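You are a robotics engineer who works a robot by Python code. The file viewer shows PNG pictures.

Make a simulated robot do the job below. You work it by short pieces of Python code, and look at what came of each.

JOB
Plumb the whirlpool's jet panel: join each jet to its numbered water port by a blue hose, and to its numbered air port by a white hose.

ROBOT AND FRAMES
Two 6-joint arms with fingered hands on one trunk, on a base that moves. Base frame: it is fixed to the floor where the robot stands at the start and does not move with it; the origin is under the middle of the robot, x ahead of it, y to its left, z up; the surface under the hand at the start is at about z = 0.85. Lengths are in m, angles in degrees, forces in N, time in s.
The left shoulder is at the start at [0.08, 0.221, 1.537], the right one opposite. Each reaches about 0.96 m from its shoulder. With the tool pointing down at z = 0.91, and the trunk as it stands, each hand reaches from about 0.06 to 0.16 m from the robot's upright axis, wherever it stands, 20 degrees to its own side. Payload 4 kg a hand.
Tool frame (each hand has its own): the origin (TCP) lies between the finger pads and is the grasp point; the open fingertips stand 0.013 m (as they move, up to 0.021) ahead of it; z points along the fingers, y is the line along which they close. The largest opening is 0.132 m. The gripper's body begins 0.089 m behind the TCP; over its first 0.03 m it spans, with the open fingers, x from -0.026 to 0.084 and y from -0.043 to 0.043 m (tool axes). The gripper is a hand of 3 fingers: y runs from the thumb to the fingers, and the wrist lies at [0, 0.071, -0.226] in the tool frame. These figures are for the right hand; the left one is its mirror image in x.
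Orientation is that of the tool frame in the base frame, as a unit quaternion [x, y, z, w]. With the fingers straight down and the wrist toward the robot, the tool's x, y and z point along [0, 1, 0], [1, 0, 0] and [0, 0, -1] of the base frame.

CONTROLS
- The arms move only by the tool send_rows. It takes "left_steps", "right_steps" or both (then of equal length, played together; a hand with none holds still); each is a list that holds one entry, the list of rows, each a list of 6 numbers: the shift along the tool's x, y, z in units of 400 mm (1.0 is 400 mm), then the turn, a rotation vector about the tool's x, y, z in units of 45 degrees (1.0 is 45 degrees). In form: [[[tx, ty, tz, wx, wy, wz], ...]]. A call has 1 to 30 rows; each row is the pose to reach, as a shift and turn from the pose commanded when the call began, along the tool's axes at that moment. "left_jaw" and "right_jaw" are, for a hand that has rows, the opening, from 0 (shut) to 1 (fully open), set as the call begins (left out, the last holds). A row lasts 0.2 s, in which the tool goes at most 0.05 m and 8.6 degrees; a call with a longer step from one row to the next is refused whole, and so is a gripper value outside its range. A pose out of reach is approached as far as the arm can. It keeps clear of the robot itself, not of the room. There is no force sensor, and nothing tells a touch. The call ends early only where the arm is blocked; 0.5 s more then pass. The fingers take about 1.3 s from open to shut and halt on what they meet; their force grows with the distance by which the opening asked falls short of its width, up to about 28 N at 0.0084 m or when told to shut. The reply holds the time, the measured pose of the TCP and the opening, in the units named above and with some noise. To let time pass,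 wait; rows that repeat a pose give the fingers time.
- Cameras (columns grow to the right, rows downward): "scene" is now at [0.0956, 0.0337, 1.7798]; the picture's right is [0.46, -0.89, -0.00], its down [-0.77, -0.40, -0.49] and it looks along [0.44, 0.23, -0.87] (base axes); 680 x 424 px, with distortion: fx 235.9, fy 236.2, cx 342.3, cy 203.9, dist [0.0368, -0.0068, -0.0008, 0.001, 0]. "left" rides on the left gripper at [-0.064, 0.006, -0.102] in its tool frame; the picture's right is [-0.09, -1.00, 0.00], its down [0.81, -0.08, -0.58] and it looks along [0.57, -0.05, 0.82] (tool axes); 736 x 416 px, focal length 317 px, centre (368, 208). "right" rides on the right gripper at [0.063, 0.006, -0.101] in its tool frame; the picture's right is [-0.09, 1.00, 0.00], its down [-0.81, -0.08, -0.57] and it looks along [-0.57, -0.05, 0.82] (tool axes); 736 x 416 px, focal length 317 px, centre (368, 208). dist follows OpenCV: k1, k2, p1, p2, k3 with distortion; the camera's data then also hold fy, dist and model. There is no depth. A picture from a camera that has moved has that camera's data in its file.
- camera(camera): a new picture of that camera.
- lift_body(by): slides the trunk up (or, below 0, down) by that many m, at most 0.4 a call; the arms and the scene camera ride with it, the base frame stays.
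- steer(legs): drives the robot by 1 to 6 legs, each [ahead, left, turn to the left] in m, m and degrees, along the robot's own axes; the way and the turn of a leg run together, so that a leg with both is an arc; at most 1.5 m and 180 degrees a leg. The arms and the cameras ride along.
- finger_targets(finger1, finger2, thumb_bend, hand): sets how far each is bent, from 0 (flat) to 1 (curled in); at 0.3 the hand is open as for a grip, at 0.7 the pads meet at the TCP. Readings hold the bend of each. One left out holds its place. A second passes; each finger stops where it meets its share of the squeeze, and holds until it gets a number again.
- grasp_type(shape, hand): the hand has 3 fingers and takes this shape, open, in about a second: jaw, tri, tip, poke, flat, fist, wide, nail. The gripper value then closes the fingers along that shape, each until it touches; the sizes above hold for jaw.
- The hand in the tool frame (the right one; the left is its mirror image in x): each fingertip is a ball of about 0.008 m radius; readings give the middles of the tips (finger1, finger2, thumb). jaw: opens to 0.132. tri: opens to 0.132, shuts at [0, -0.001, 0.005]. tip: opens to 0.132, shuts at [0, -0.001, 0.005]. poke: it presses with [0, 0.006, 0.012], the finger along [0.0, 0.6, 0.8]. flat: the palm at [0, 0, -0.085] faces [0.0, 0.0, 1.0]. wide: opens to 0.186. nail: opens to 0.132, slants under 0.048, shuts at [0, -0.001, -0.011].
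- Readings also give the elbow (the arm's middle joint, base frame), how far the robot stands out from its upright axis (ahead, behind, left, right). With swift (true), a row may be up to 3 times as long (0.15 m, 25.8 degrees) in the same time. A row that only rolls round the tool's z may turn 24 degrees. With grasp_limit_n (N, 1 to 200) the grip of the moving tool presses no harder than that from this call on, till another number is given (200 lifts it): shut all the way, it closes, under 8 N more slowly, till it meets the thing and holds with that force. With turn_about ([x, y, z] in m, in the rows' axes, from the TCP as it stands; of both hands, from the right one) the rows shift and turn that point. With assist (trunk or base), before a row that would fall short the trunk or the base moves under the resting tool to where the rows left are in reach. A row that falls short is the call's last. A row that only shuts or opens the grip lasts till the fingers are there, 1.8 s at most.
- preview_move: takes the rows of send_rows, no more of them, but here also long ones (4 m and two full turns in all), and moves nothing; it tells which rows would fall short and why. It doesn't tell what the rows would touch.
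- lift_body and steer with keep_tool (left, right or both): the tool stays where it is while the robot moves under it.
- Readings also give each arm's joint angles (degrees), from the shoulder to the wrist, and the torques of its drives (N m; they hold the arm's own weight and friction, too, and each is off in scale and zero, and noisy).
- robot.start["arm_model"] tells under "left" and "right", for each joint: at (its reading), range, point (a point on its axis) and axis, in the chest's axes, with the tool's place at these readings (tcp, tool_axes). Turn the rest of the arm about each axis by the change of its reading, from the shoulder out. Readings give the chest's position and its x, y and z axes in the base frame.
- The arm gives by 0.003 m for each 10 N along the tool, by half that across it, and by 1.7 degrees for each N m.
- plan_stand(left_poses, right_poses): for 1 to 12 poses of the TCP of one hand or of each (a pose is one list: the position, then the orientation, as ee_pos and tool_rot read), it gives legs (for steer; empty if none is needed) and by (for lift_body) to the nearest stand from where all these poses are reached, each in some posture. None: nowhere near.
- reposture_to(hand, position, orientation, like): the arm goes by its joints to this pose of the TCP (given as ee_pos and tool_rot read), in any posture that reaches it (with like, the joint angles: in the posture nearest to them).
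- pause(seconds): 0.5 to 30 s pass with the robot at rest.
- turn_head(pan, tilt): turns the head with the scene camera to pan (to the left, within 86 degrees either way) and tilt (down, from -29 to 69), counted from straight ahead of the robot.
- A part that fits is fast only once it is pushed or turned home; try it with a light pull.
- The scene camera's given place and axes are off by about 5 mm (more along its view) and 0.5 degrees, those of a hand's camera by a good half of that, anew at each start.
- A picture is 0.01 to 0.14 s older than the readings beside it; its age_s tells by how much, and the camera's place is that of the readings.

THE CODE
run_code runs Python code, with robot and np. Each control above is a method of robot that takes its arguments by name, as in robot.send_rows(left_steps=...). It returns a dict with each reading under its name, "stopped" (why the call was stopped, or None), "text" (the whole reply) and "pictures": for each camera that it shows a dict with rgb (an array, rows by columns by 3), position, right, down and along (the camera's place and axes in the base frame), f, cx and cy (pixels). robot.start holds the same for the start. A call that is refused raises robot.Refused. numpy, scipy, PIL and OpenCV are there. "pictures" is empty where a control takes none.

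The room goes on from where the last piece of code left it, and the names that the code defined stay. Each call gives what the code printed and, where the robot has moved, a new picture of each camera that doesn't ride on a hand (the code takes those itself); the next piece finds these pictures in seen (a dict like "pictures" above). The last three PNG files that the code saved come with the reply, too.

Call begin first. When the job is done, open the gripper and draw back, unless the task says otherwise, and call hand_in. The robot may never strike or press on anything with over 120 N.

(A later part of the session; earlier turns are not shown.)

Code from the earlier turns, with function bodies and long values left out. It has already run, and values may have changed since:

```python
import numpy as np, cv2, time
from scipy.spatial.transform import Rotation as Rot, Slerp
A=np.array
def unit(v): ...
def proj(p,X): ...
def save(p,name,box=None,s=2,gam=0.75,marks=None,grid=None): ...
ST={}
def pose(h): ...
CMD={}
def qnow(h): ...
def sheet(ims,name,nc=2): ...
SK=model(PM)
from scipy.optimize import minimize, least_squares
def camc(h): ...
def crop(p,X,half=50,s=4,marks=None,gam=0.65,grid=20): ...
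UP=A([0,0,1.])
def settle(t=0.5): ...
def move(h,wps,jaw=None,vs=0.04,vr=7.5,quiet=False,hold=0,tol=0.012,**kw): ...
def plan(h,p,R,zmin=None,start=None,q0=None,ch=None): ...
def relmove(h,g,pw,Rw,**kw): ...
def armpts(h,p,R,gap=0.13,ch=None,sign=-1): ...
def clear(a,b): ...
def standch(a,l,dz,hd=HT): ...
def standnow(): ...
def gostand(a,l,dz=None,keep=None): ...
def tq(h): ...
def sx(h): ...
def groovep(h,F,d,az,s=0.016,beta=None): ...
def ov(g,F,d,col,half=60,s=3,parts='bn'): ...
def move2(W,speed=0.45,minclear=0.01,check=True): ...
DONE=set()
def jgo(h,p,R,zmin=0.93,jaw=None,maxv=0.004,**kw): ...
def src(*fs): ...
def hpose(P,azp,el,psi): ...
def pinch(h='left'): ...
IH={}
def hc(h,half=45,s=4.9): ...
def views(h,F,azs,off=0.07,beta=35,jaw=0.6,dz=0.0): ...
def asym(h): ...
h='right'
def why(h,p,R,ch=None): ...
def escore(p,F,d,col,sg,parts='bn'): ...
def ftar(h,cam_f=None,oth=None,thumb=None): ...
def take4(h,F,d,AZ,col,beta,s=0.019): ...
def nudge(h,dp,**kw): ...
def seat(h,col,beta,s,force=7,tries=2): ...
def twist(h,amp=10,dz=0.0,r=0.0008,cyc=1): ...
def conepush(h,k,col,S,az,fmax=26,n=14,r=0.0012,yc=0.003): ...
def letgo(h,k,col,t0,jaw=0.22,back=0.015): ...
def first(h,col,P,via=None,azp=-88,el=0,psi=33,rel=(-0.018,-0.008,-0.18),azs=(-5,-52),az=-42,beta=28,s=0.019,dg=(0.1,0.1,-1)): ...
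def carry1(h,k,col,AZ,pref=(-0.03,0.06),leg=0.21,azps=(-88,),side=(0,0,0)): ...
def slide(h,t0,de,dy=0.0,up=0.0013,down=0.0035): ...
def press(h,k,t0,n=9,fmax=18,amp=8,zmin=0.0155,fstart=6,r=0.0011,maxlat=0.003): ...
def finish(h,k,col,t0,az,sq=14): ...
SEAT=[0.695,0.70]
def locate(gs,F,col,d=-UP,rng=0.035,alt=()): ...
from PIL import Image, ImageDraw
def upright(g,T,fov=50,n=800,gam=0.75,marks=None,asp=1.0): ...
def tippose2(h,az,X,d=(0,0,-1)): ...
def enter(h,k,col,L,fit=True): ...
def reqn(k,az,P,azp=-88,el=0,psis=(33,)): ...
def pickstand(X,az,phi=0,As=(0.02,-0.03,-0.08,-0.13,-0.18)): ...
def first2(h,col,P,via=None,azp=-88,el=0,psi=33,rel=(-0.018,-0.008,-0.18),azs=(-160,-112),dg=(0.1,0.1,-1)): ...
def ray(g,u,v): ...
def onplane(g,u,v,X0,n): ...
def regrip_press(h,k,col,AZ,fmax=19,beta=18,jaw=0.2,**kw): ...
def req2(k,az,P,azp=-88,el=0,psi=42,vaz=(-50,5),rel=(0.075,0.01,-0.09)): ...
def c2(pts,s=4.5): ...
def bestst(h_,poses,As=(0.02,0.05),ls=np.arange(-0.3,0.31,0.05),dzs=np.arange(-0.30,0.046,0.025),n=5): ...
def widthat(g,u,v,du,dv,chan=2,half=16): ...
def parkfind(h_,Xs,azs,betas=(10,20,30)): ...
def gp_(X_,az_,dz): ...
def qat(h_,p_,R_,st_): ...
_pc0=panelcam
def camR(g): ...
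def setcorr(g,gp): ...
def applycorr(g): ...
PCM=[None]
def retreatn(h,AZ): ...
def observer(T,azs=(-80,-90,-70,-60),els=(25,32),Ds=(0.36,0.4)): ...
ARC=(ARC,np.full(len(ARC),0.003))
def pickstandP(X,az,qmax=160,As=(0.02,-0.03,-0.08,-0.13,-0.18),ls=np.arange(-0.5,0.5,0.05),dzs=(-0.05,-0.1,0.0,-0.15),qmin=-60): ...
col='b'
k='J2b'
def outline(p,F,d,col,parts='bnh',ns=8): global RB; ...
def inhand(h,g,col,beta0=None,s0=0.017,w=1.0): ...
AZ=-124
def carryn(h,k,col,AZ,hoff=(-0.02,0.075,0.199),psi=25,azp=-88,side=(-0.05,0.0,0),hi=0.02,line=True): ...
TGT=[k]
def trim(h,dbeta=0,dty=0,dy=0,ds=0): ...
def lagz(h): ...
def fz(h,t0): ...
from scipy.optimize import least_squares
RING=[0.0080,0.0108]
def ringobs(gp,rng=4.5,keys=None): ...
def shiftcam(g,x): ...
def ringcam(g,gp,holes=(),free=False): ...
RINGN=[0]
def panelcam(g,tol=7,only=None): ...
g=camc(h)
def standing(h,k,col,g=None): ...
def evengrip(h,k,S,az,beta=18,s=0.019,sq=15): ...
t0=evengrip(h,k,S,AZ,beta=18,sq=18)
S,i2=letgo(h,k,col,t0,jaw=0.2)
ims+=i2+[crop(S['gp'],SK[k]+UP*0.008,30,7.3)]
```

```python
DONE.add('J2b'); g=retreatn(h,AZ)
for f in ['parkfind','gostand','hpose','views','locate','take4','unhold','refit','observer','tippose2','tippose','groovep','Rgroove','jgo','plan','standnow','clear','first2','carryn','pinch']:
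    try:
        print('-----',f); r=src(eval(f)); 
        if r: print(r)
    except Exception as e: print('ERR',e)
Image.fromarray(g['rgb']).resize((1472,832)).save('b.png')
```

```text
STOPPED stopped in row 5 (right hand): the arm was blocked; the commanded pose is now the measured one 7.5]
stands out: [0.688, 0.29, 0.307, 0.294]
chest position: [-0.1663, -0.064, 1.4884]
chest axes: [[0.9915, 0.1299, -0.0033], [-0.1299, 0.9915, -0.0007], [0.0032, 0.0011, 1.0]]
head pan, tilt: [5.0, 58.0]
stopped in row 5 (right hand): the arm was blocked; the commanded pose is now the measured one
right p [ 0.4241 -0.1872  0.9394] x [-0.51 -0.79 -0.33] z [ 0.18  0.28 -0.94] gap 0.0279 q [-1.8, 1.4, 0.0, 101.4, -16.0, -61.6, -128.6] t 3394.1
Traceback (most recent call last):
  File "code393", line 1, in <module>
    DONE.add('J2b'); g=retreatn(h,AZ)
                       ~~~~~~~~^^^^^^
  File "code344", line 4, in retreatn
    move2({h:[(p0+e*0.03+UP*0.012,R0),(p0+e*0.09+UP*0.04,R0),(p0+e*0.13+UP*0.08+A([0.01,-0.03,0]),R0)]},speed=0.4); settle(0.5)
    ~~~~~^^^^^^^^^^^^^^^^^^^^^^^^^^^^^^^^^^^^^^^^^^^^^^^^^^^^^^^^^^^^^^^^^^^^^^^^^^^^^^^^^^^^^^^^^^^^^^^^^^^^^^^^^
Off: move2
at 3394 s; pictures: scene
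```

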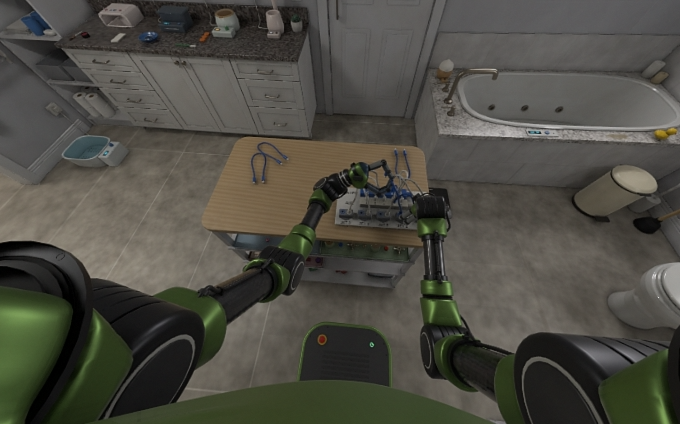

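```python
g=camc('right'); gl=camc('left')
print(pose('right')[0], CMD['right'][0], ST['right_fingertips'], SK['J2w'], SK['J2b'], SK['J4b'], SK['J4w'])
p,R=pose('right'); print([ (p+R.apply(t)).round(4) for t in ST['right_fingertips']])
Image.fromarray(g['rgb']).resize((1472,832)).save('b.png'); Image.fromarray(gl['rgb']).resize((1472,832)).save('a.png')
```

```text
[ 0.4241 -0.1872  0.9394] [ 0.4241 -0.1872  0.9394] [[0.0114, 0.0224, 0.0054], [-0.0115, 0.0213, 0.005], [-0.0003, -0.025, 0.004]] [ 0.4443 -0.1818  0.8976] [ 0.4407 -0.1539  0.8976] [ 0.4507 -0.2313  0.8976] [ 0.4543 -0.2592  0.8976]
[array([ 0.4004, -0.1827,  0.9305]), array([ 0.4129, -0.1652,  0.9384]), array([ 0.446 , -0.1994,  0.9358])]
at 3394 s; pictures: b.png, a.png
```

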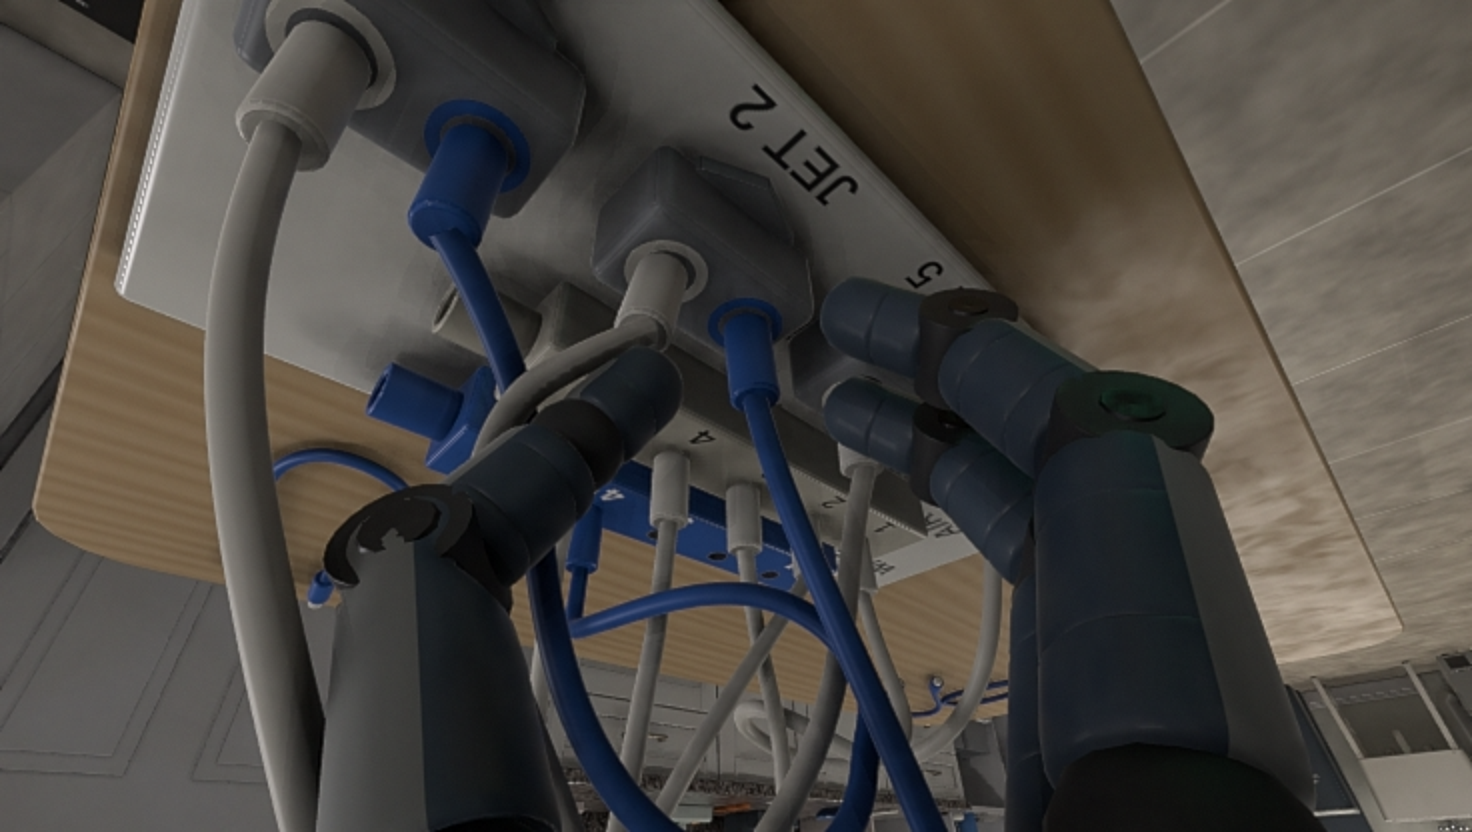

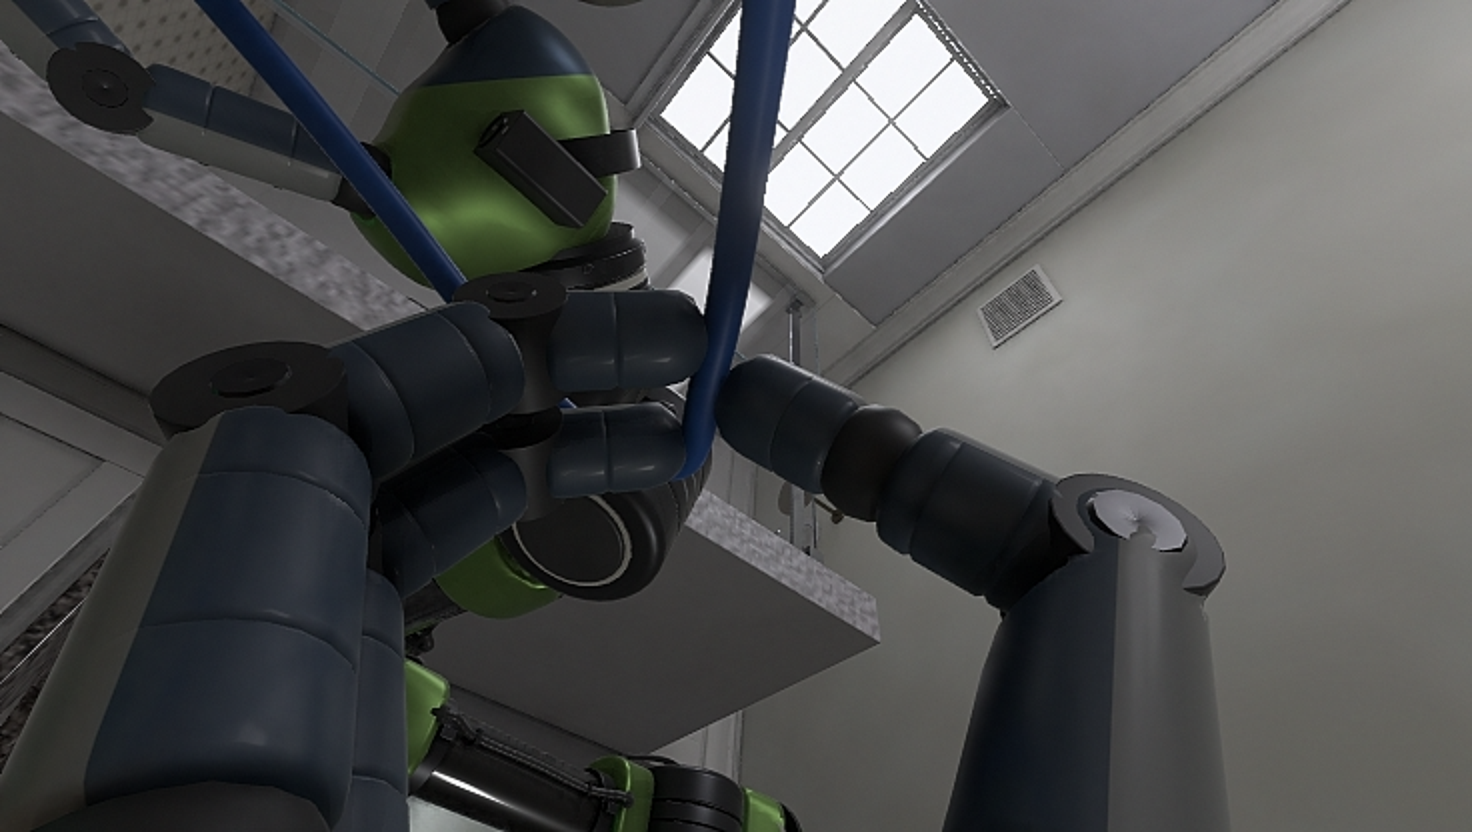

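```python
p0,R0=CMD['right']
move2({'right':[(p0+A([-0.006,0.003,0.006]),R0),(p0+A([-0.03,0.008,0.012]),R0)]},speed=0.12); settle()
i1=camc('right')['rgb']
move2({'right':[(p0+A([-0.07,0.008,0.025]),R0)]},speed=0.2); settle()
g=camc('right'); Image.fromarray(np.vstack([i1,g['rgb']])).resize((1104,1248)).save('b.png'); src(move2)
```

```text
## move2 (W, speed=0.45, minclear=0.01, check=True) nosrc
at 3400 s; pictures: scene, b.png
```

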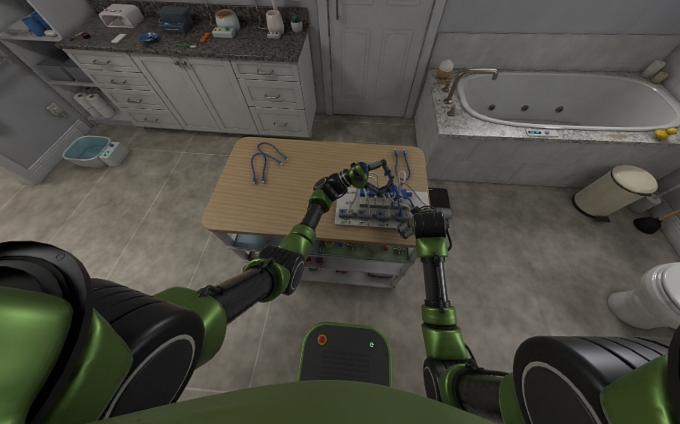

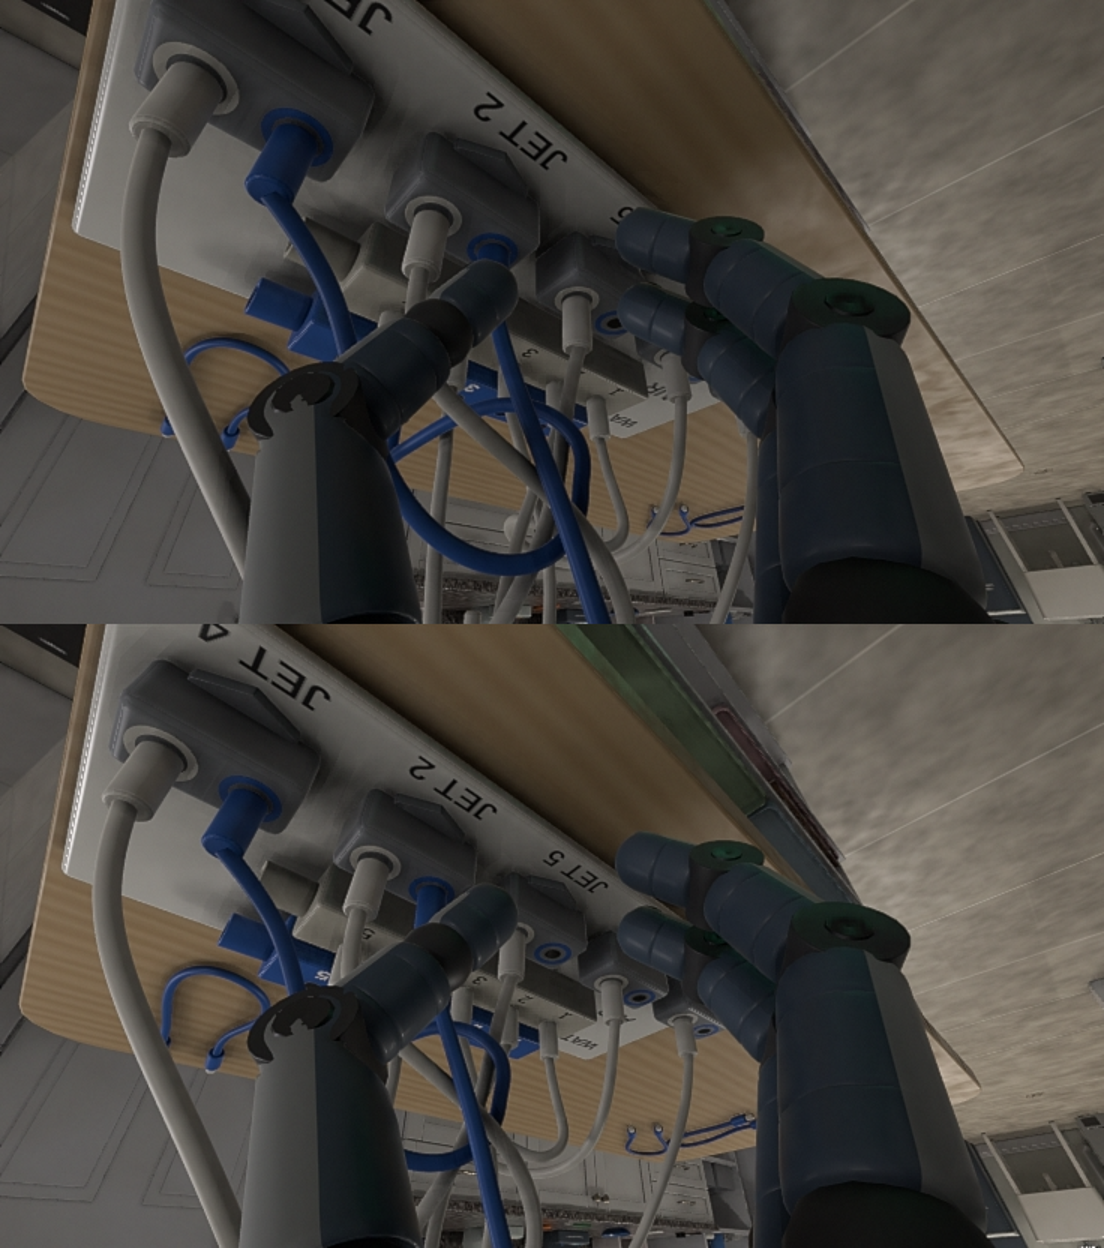

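```python
TGT[0]=None
gp,o,e=panelcam(g); print(RINGN,(A(gp['position'])-A(g['position']))*1000, [x[0] for x in o])
ims=[]
for k_,c_ in [('J2w','w'),('J4b','b'),('J4w','w')]:
    S=standing('right',k_,c_,g); ims.append(crop(S['gp'],SK[k_]+UP*0.012,36,6))
sheet(ims,'a',3)
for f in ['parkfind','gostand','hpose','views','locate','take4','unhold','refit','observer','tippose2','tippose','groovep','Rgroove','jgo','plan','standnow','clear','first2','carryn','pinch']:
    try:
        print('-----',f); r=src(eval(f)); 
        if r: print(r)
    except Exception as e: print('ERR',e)
```

```text
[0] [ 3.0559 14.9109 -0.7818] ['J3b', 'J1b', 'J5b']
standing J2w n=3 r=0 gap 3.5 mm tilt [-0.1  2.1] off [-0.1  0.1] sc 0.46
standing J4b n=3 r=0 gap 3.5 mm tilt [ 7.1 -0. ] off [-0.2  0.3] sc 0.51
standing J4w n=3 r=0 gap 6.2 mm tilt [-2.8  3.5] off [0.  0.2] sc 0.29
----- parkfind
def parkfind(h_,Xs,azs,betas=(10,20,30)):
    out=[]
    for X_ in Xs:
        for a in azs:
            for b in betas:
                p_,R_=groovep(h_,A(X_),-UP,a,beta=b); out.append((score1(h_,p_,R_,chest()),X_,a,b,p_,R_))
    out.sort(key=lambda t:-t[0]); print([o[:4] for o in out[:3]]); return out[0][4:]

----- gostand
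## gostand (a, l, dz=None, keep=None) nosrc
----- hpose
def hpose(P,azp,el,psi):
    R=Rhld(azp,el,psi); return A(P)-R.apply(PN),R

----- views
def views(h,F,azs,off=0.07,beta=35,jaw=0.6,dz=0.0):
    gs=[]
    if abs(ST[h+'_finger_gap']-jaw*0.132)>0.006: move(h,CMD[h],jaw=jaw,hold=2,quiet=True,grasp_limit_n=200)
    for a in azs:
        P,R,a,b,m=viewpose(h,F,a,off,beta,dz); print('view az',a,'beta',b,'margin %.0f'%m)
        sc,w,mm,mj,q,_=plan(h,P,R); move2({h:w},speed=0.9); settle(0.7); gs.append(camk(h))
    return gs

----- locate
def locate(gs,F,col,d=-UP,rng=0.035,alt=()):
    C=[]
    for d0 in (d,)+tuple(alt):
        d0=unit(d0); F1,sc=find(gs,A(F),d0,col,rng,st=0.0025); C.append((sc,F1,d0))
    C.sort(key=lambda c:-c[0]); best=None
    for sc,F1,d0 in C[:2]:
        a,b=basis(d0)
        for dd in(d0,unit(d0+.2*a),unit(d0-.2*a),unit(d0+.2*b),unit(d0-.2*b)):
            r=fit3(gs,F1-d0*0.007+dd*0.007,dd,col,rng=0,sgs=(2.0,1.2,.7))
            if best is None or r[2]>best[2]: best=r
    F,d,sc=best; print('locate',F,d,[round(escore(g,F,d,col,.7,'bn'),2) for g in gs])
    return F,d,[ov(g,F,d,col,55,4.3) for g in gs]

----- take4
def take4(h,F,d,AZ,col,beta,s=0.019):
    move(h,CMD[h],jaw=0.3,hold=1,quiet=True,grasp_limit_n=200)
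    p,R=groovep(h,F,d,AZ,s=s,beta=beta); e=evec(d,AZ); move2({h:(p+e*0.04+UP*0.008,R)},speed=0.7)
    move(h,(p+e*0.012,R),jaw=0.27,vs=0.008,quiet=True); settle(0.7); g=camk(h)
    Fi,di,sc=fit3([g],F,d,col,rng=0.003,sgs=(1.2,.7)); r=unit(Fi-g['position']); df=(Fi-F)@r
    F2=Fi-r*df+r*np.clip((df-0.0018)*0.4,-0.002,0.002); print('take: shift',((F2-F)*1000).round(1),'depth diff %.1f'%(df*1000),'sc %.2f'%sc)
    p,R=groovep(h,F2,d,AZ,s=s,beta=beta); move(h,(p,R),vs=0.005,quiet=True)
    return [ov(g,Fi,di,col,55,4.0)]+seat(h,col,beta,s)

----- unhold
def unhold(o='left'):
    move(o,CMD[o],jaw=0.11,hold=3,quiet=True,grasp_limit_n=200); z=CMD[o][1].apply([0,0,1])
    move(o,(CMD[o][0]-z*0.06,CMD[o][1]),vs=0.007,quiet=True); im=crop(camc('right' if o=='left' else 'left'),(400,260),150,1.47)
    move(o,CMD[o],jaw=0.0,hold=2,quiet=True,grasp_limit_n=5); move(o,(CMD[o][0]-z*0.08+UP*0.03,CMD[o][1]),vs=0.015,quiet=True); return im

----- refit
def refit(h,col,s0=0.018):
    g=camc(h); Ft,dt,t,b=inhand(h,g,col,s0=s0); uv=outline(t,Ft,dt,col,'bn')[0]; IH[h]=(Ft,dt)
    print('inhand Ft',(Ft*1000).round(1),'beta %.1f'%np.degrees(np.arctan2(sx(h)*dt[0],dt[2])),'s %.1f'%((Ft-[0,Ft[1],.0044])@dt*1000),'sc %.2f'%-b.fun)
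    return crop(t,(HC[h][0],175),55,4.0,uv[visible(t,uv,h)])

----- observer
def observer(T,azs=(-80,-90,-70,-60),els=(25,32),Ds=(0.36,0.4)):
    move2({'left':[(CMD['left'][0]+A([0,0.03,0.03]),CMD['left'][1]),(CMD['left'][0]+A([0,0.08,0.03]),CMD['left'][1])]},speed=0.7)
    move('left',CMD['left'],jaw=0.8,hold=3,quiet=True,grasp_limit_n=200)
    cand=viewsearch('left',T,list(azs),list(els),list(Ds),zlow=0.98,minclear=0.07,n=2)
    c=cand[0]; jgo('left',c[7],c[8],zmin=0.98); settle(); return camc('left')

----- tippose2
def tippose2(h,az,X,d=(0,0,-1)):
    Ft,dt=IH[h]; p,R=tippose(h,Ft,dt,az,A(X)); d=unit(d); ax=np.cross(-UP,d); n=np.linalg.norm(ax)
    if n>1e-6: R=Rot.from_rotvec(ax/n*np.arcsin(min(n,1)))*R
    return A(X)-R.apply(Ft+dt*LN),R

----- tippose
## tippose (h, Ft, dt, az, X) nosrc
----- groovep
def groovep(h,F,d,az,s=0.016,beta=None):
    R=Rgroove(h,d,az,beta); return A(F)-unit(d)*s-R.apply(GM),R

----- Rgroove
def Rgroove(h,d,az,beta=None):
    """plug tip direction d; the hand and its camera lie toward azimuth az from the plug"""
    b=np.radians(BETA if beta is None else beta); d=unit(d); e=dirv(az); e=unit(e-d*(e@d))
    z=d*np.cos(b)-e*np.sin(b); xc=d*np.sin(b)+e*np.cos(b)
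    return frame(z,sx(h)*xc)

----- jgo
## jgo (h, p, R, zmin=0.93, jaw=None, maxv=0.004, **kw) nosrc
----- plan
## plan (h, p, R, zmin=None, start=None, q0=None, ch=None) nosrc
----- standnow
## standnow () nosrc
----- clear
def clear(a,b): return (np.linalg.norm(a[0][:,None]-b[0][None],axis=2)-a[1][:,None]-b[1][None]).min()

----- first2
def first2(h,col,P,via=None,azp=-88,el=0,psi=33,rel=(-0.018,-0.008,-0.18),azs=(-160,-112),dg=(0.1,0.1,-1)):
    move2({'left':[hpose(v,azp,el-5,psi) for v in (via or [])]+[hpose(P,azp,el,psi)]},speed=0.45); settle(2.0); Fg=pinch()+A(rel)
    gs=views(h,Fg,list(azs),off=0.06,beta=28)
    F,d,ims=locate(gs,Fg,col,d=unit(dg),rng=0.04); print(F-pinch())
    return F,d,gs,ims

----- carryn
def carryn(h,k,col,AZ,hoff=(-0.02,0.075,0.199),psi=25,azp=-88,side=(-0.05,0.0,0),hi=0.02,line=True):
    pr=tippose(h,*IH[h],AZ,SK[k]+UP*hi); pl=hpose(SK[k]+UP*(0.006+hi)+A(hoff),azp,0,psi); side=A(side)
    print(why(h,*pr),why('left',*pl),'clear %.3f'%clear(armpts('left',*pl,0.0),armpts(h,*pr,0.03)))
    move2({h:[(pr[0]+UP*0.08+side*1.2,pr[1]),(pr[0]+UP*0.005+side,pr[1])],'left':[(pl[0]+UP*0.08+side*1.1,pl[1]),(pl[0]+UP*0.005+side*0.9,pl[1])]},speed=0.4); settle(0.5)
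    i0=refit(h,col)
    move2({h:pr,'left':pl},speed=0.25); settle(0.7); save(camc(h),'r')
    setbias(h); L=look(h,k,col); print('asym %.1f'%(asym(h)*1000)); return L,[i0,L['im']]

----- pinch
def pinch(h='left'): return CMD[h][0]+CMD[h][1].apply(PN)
at 3400 s; pictures: a.png
```

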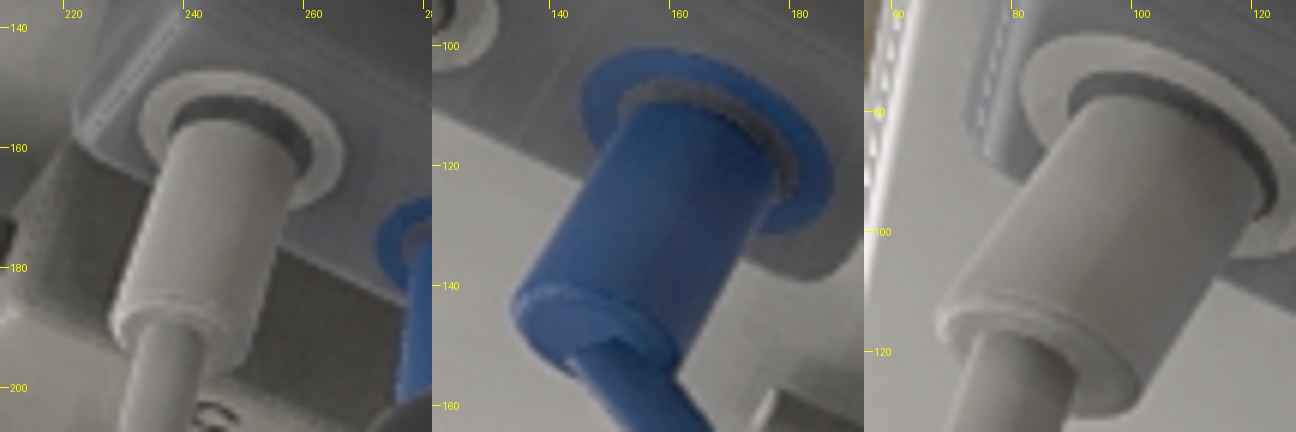

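```python
SKold={k_:v.copy() for k_,v in SK.items()}
print({k_:v.round(4).tolist() for k_,v in SK.items()})
print(g['position'], [ (k_,np.round(uv,1)) for k_,uv in o], e)
I=Image.fromarray(g['rgb']).resize((1472,832)); from PIL import ImageDraw
D=ImageDraw.Draw(I); th=np.radians(np.arange(0,360,15)); E=np.c_[np.cos(th),np.sin(th),0*th]
for k_ in SK:
    for cam_,c_ in((g,'red'),(gp,'yellow')):
        for u,v in proj(cam_,SK[k_]+E*(0.0105 if k_[0]=='J' else 0.004)): D.ellipse([2*u-0.5,2*v-0.5,2*u+1.5,2*v+1.5],fill=c_)
I.save('b.png')
sc_=seen['scene']; print(sc_['position'], standnow())
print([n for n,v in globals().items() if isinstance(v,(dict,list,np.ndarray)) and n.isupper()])
```

```text
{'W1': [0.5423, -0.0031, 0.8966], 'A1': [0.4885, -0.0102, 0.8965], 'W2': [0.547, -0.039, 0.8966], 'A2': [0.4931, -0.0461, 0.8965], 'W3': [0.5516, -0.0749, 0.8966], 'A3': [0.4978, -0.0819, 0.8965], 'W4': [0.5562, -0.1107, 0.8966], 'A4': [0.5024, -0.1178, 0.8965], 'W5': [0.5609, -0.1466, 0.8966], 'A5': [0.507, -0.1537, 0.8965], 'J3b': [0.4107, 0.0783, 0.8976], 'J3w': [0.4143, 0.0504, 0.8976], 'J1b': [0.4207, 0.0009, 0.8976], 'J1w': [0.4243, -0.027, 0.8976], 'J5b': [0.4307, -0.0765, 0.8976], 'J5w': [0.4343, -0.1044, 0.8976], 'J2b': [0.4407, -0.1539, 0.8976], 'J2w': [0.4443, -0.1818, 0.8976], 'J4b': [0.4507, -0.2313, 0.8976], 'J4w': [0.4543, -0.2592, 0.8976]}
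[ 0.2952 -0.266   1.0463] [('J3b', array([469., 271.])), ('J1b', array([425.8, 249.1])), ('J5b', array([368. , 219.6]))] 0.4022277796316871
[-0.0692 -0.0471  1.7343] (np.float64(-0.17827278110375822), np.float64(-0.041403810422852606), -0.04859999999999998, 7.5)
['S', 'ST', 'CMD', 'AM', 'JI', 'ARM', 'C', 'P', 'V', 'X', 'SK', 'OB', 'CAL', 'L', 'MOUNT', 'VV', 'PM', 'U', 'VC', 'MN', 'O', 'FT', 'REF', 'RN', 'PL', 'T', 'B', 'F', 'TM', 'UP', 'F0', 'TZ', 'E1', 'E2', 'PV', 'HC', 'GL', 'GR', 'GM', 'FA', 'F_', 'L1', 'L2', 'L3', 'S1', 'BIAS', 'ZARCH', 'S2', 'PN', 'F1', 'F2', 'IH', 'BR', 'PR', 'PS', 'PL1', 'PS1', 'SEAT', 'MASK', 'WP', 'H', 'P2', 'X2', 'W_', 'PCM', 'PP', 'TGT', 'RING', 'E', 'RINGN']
at 3400 s; pictures: b.png
```

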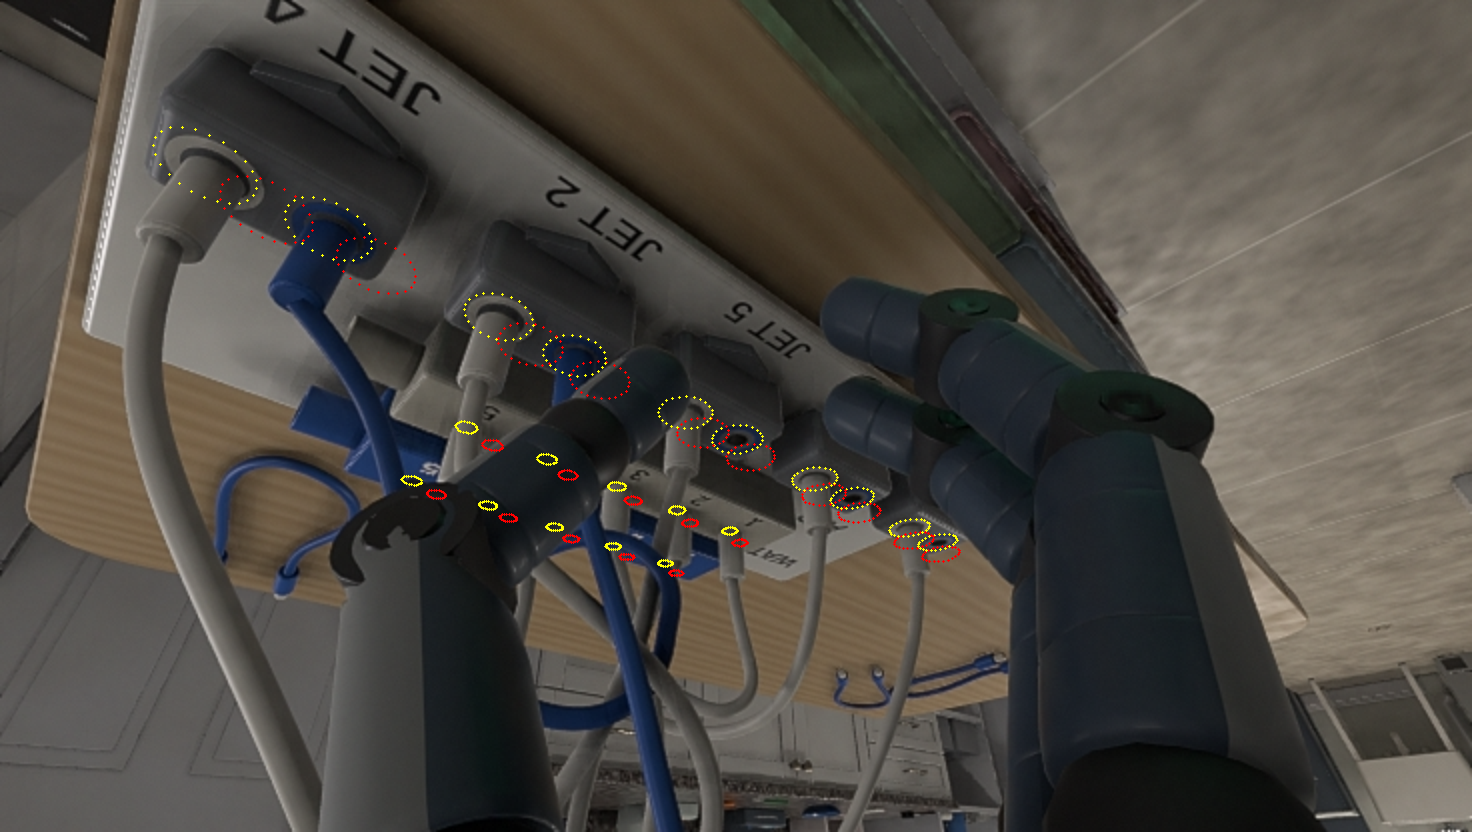

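```python
PC=np.mean(list(SKold.values()),0)
def setSK(x,base):
    R=Rot.from_euler('z',x[2]); c=np.mean(list(base.values()),0)
    for k_ in base: SK[k_]=c+R.apply(base[k_]-c)+A([x[0],x[1],0])
def fitpanel(gs,x0=(0,0,0),rngs=(5,3,2)):
    base={k_:v.copy() for k_,v in SK.items()}; x=np.r_[x0,np.zeros(6*len(gs))]
    for rng in rngs:
        setSK(x,base); OBS=[]
        for i,g_ in enumerate(gs):
            c=shiftcam(g_,x[3+6*i:9+6*i]); ob=ringobs(c,rng); _,o_,_=_pc0(c,6,None); OBS.append((ob,o_))
        def res(x):
            setSK(x,base); out=[]
            for i,(g_,(ob,o_)) in enumerate(zip(gs,OBS)):
                y=x[3+6*i:9+6*i]; c=shiftcam(g_,y)
                if ob: out.append(((proj(c,A([SK[o[0]]+o[2]*RING[o[1]] for o in ob]))-A([o[3] for o in ob]))*A([o[4] for o in ob])).sum(1))
                out+=[2*(proj(c,SK[k_])-uv) for k_,uv in o_]; out+=[y[:3]/0.0015,y[3:]/0.005]
            return np.concatenate(out)
        r=least_squares(res,x,x_scale=0.001,loss='soft_l1',f_scale=0.7); x=r.x
        print((x[:2]*1000).round(1),np.degrees(x[2]).round(2),[(len(a),len(b)) for a,b in OBS],'med %.2f'%np.median(np.abs(r.fun)),(x[3:]*1000).round(1))
    setSK(x,base); PCM[0]=None; return x
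g1=g
move('right',CMD['right'],jaw=0.7,hold=3,quiet=True,grasp_limit_n=200)
p_,R_=groovep('right',A([0.35,-0.12,0.975]),-UP,-135,beta=28); print(why('right',p_,R_), clear(armpts('left',*CMD['left'],0.0),armpts('right',p_,R_,0.09)))
move2({'right':(p_,R_)},speed=0.4); settle(0.7); g2=camc('right')
x=fitpanel([g1,g2],(-0.003,-0.015,-0.01))
def ovSK(g_,name='b'):
    I=Image.fromarray(g_['rgb']).resize((1472,832)); D=ImageDraw.Draw(I); th=np.radians(np.arange(0,360,15)); E=np.c_[np.cos(th),np.sin(th),0*th]
    for k_ in SK:
        if (SK[k_]-A(g_['position']))@A(g_['along'])<0.02: continue
        for u,v in proj(g_,SK[k_]+E*(0.0105 if k_[0]=='J' else 0.004)): D.ellipse([2*u,2*v,2*u+2,2*v+2],fill='red')
    I.save(name+'.png')
ovSK(g2)
```

```text
16e  0.07843012738958698
[ -3.4 -13.3] 0.8 [(0, 3), (0, 6)] med 0.14 [-0.   0.1  0.3  1.  -0.4  0.8  0.  -0.1  0.8  2.5  5.  -0.8]
[ -3.4 -13.3] 0.79 [(0, 3), (0, 6)] med 0.15 [-0.1  0.1  0.3  1.1 -0.3  0.7  0.1 -0.1  0.9  2.3  5.1 -0.7]
[ -3.3 -13.4] 0.79 [(0, 3), (0, 6)] med 0.11 [-0.   0.1  0.4  1.  -0.5  0.9  0.  -0.1  0.7  2.6  4.8 -0.9]
at 3404 s; pictures: scene, b.png
```

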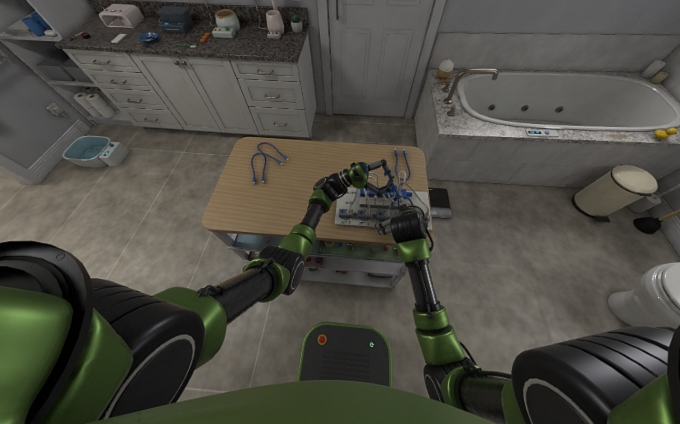

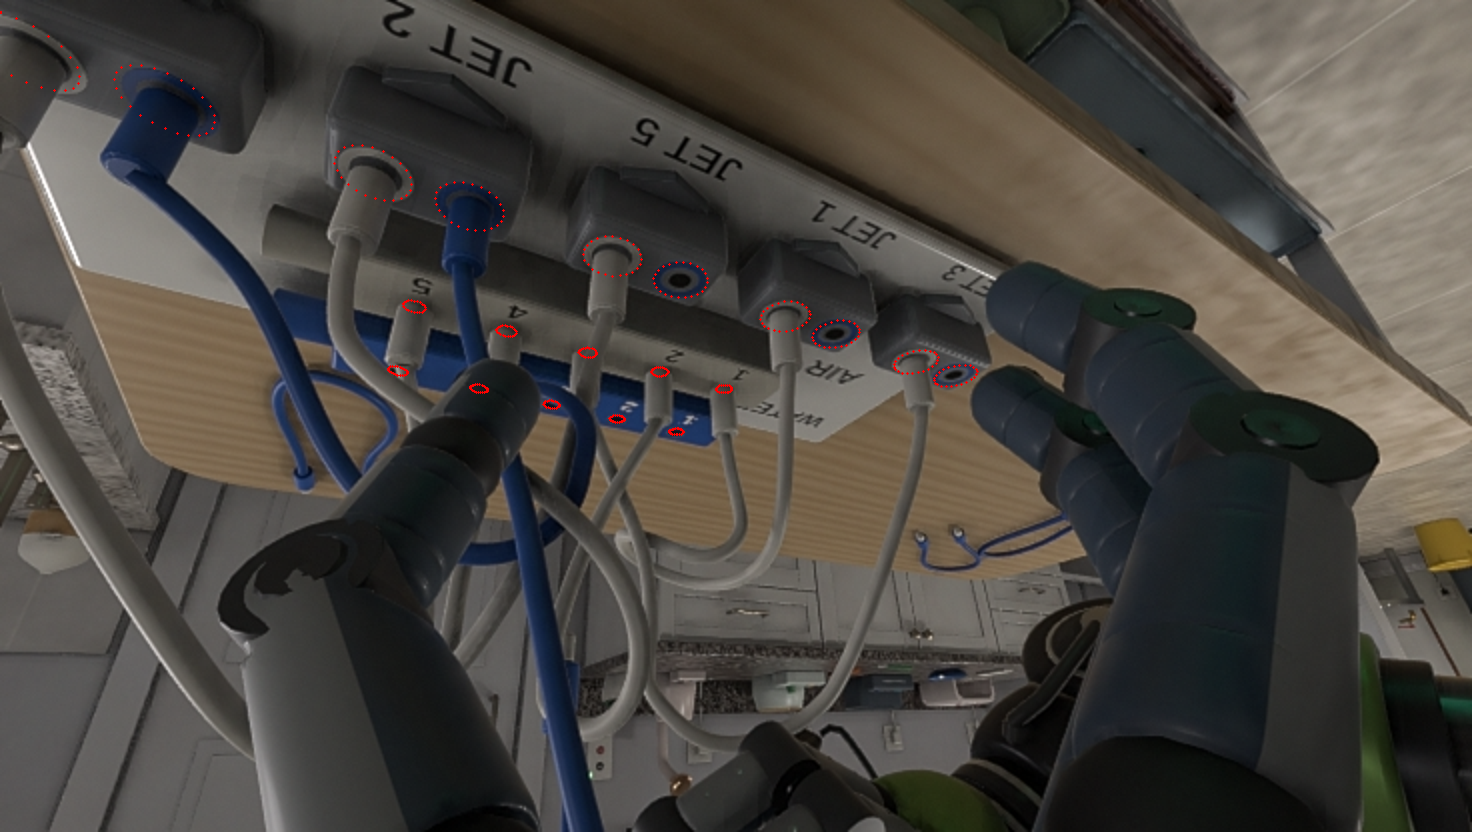

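```python
ARCp=ARC[0]+A([-0.003,-0.013,0]); OBST=(ARCp,np.full(len(ARCp),0.012)); ARC=(ARCp,np.full(len(ARCp),0.003))
h='right'; p0,R0=CMD[h]
move2({h:[(p0+A([-0.03,-0.05,0.03]),R0),(p0+A([-0.03,-0.15,0.10]),R0)]},speed=0.6)
p1,R1=parkfind('right',[(0.44,-0.32,1.14),(0.46,-0.3,1.14),(0.5,-0.3,1.14),(0.48,-0.35,1.12)],(-50,-60),betas=(10,20))
sc,w,mm,mj,q,kk=plan(h,p1,R1); print(mm,mj,q.round(0),min(clear(armpts(h,p_,R_,0.09),OBST) for p_,R_ in w[::2]),min(clear(armpts(h,p_,R_,0.09),armpts('left',*CMD['left'],0.0)) for p_,R_ in w[::2]))
jgo(h,p1,R1,zmin=1.02); print(qnow(h).round(0),pinch())
for st in[(0,0,0.044),(0,-0.05,0.044),(-0.03,-0.05,0.044),(0,-0.09,0.044)]:
    print(st,[why('left',*hpose(P,azp,0,psi),standch(*st)) for P,azp,psi in[(pinch(),-88,36),((0.48,-0.09,1.11),-95,48),((0.48,-0.09,1.11),-107,48)]],[why(h,*groovep(h,SK['W2'],-UP,az,s=0.019,beta=20),standch(*st)) for az in(-30,-15,0,7,15)],[why(h,*groovep(h,A([0.58,-0.1,1.03]),-UP,az,s=0.019,beta=26),standch(*st)) for az in(-15,0,10)])
```

```text
[(np.float64(15.18484622656321), (0.48, -0.35, 1.12), -60, 10), (np.float64(14.950083899766184), (0.5, -0.3, 1.14), -60, 10), (np.float64(13.840164472052223), (0.48, -0.35, 1.12), -60, 20)]
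8.18441664034924 3.0585134379973624 [  23.   31.   95.   34. -100.  152.] 0.05309497189706648 0.12050167049544538
[  24.   31.   97.   34. -100.  152.] [ 0.4407 -0.0989  1.1096]
(0, 0, 0.044) ['  245 ', '  29i ', '  16r '] ['  38r ', '  26r ', '  16r ', '  12r ', '   7r '] ['  146 ', '   76 ', '   26 ']
(0, -0.05, 0.044) ['  23e ', '  31e ', '  22r '] ['  37r ', '  25r ', '  14r ', '   9r ', '   4r '] ['  176 ', '  106 ', '   66 ']
(-0.03, -0.05, 0.044) ['  28e ', '  28r ', '  10r '] ['  23r ', '  11r ', '   0r ', '  --- ', '  --- '] ['  206 ', '  136 ', '  106 ']
(0, -0.09, 0.044) ['  22e ', '  30e ', '  24r '] ['  34r ', '  22r ', '  11r ', '   6r ', '   0r '] ['  206 ', '  136 ', '   96 ']
at 3423 s; pictures: scene
```

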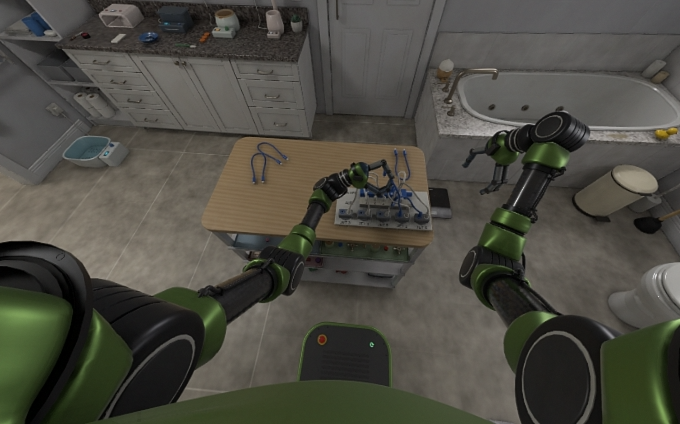

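```python
pb=pinch(); gostand(0.0,-0.04,standnow()[2],keep='left'); gostand(0.0,-0.04,0.044,keep='left'); print(pinch()-pb,CMD[h][0],standnow())
if standnow()[2]<0.035: gostand(0.0,-0.04,0.044,keep='left'); print(standnow())
P2=A([0.475,-0.095,1.11])
move2({'left':hpose(P2,-97,0,48)},speed=0.25); settle(2.0); Fg=pinch()+A([0.09,-0.01,-0.083])
gs=views(h,Fg,[-50,-8],off=0.06,beta=28,dz=0.01)
F,d,ims=locate(gs,Fg,col,rng=0.035,alt=[(0.6,-0.1,-0.8)]); print(F-pinch())
sheet(ims,'a',3); save(gs[-1],'r')
```

```text
stand [-0.004 -0.042 -0.049  7.3  ]
stand [-0.004 -0.042  0.043  7.3  ]
[-0.0037 -0.0022 -0.0002] [ 0.6522 -0.3313  1.2332] (np.float64(-0.004043112550686647), np.float64(-0.042230004036259344), 0.04259999999999997, 7.3)
view az -50 beta 28 margin 19
view az -8 beta 28 margin 12
locate [ 0.5527 -0.0761  1.011 ] [ 0.0235 -0.0017 -0.9997] [np.float64(0.51), np.float64(0.62)]
[ 0.0777  0.0189 -0.099 ]
at 3443 s; pictures: scene, a.png, r.png
```

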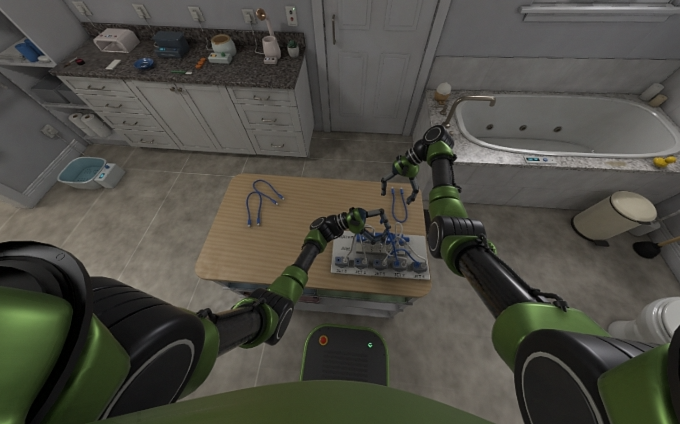

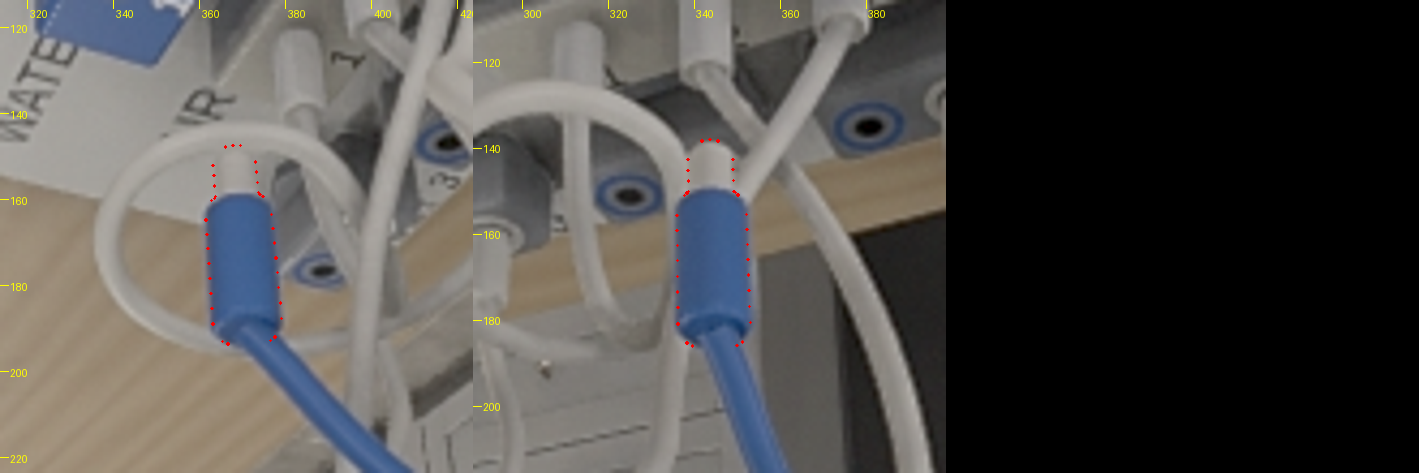

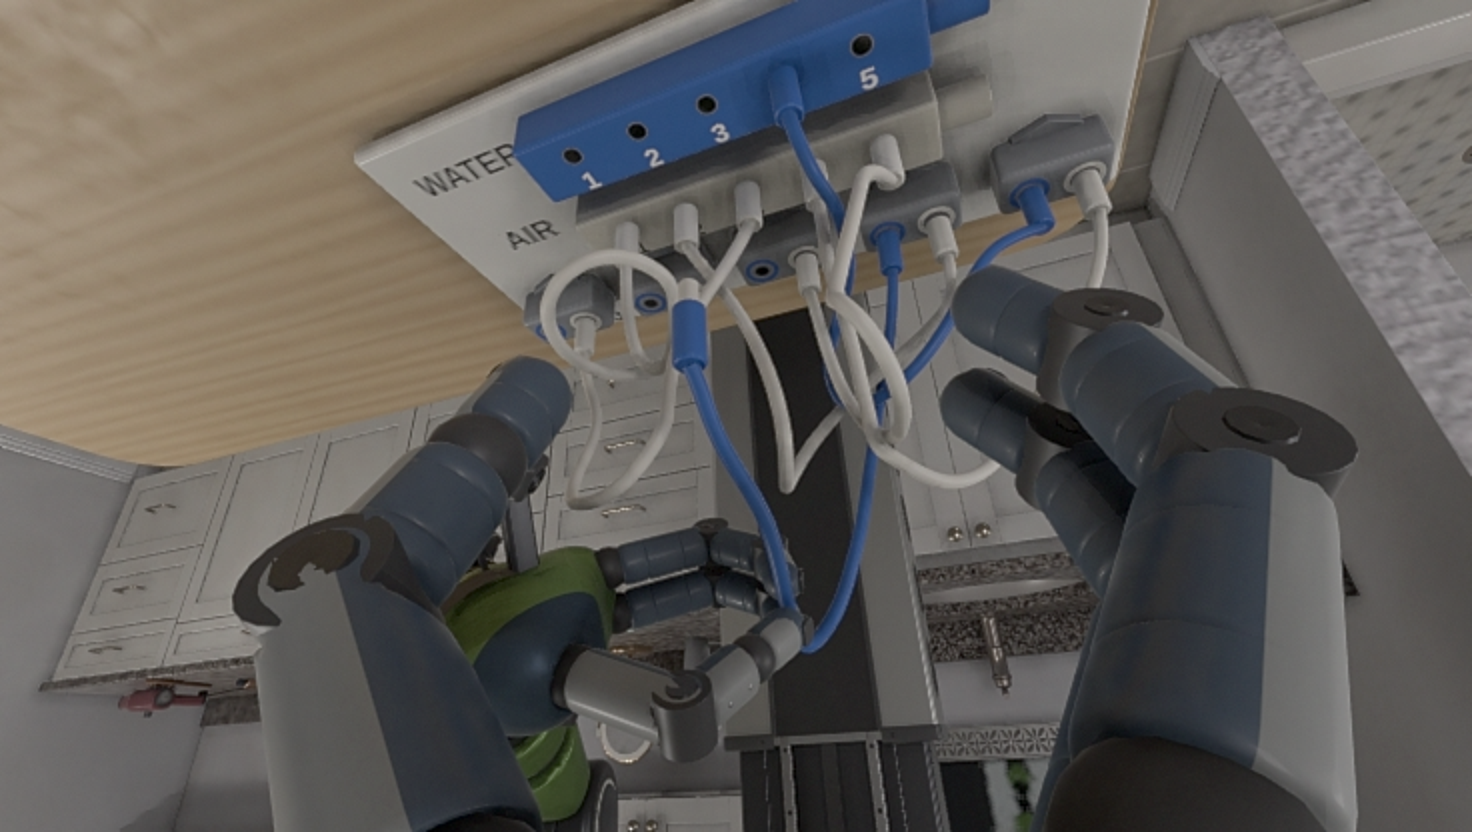

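```python
for a in(2,8,12):
    pr=groovep(h,F,d,a,beta=26); print(a,why(h,*pr),why(h,pr[0]+A([0.04,0,0.008]),pr[1]),clear(armpts('left',*CMD['left'],0.0),armpts(h,*pr,0.04)))
ims=take4(h,F,d,8,col,26,s=0.0195); sheet([i.resize((440,440)) for i in ims],'a',3); print(asym(h),IH[h])
```

```text
2   126    146  0.016177176438705268
8    96    126  0.010681943160211047
12    76    106  0.007171190592179357
take: shift [1.7 2.9 0.6] depth diff -4.0 sc 0.58
seat: s 18.8 y -2.9 beta 25 sc 0.51
[[0.0122, 0.0045, 0.0055], [-0.012, 0.0077, 0.0057], [0.0, -0.013, 0.0027]] asym -3.2
inhand Ft [ 4.9  0.2 22.4] beta 15.0 s 18.7 sc 0.43
-0.0032000000000000006 (array([0.0049, 0.0002, 0.0224]), array([ 0.2589, -0.0127,  0.9658]))
at 3455 s; pictures: scene, a.png
```

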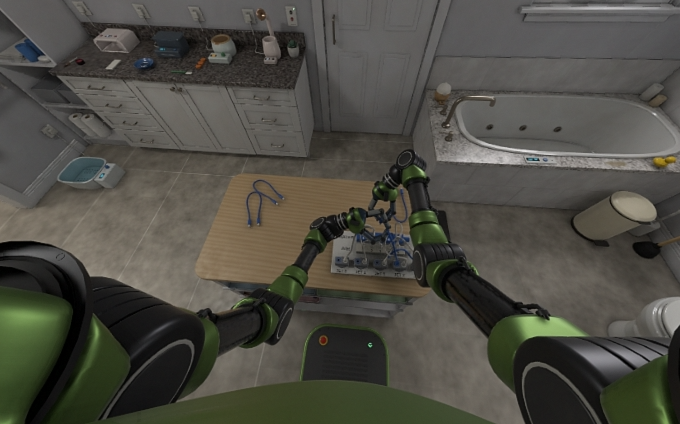

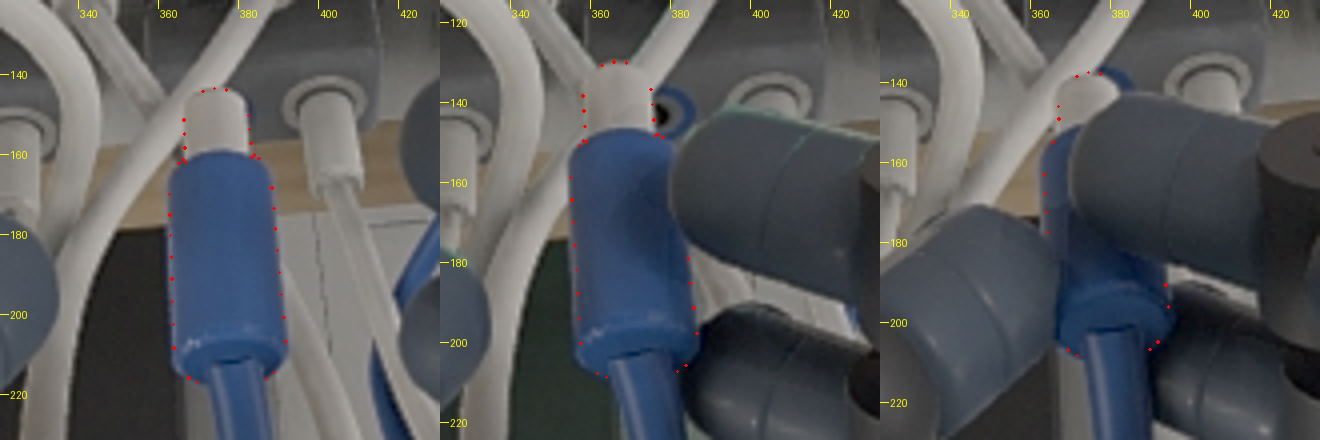

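```python
ftar(h,*SEAT); settle(0.6); print(SEAT)
nudge(h,CMD[h][1].apply([-0.0016,0,0]),vs=0.002,quiet=True); settle(0.7)
ims=seat(h,col,26,0.0195); sheet([i.resize((440,440)) for i in ims],'a',3); print(asym(h),IH[h])
```

```text
[0.695, 0.7]
seat: s 19.6 y 3.2 beta 26 sc 0.37
[[0.0123, 0.0016, 0.0038], [-0.0114, 0.0092, 0.0052], [-0.0004, -0.0115, 0.0045]] asym -7.6
inhand Ft [ 3.6 -0.2 22.9] beta 10.7 s 18.8 sc 0.40
-0.0076 (array([ 0.0036, -0.0002,  0.0229]), array([ 0.1853, -0.0881,  0.9787]))
at 3463 s; pictures: scene, a.png
```

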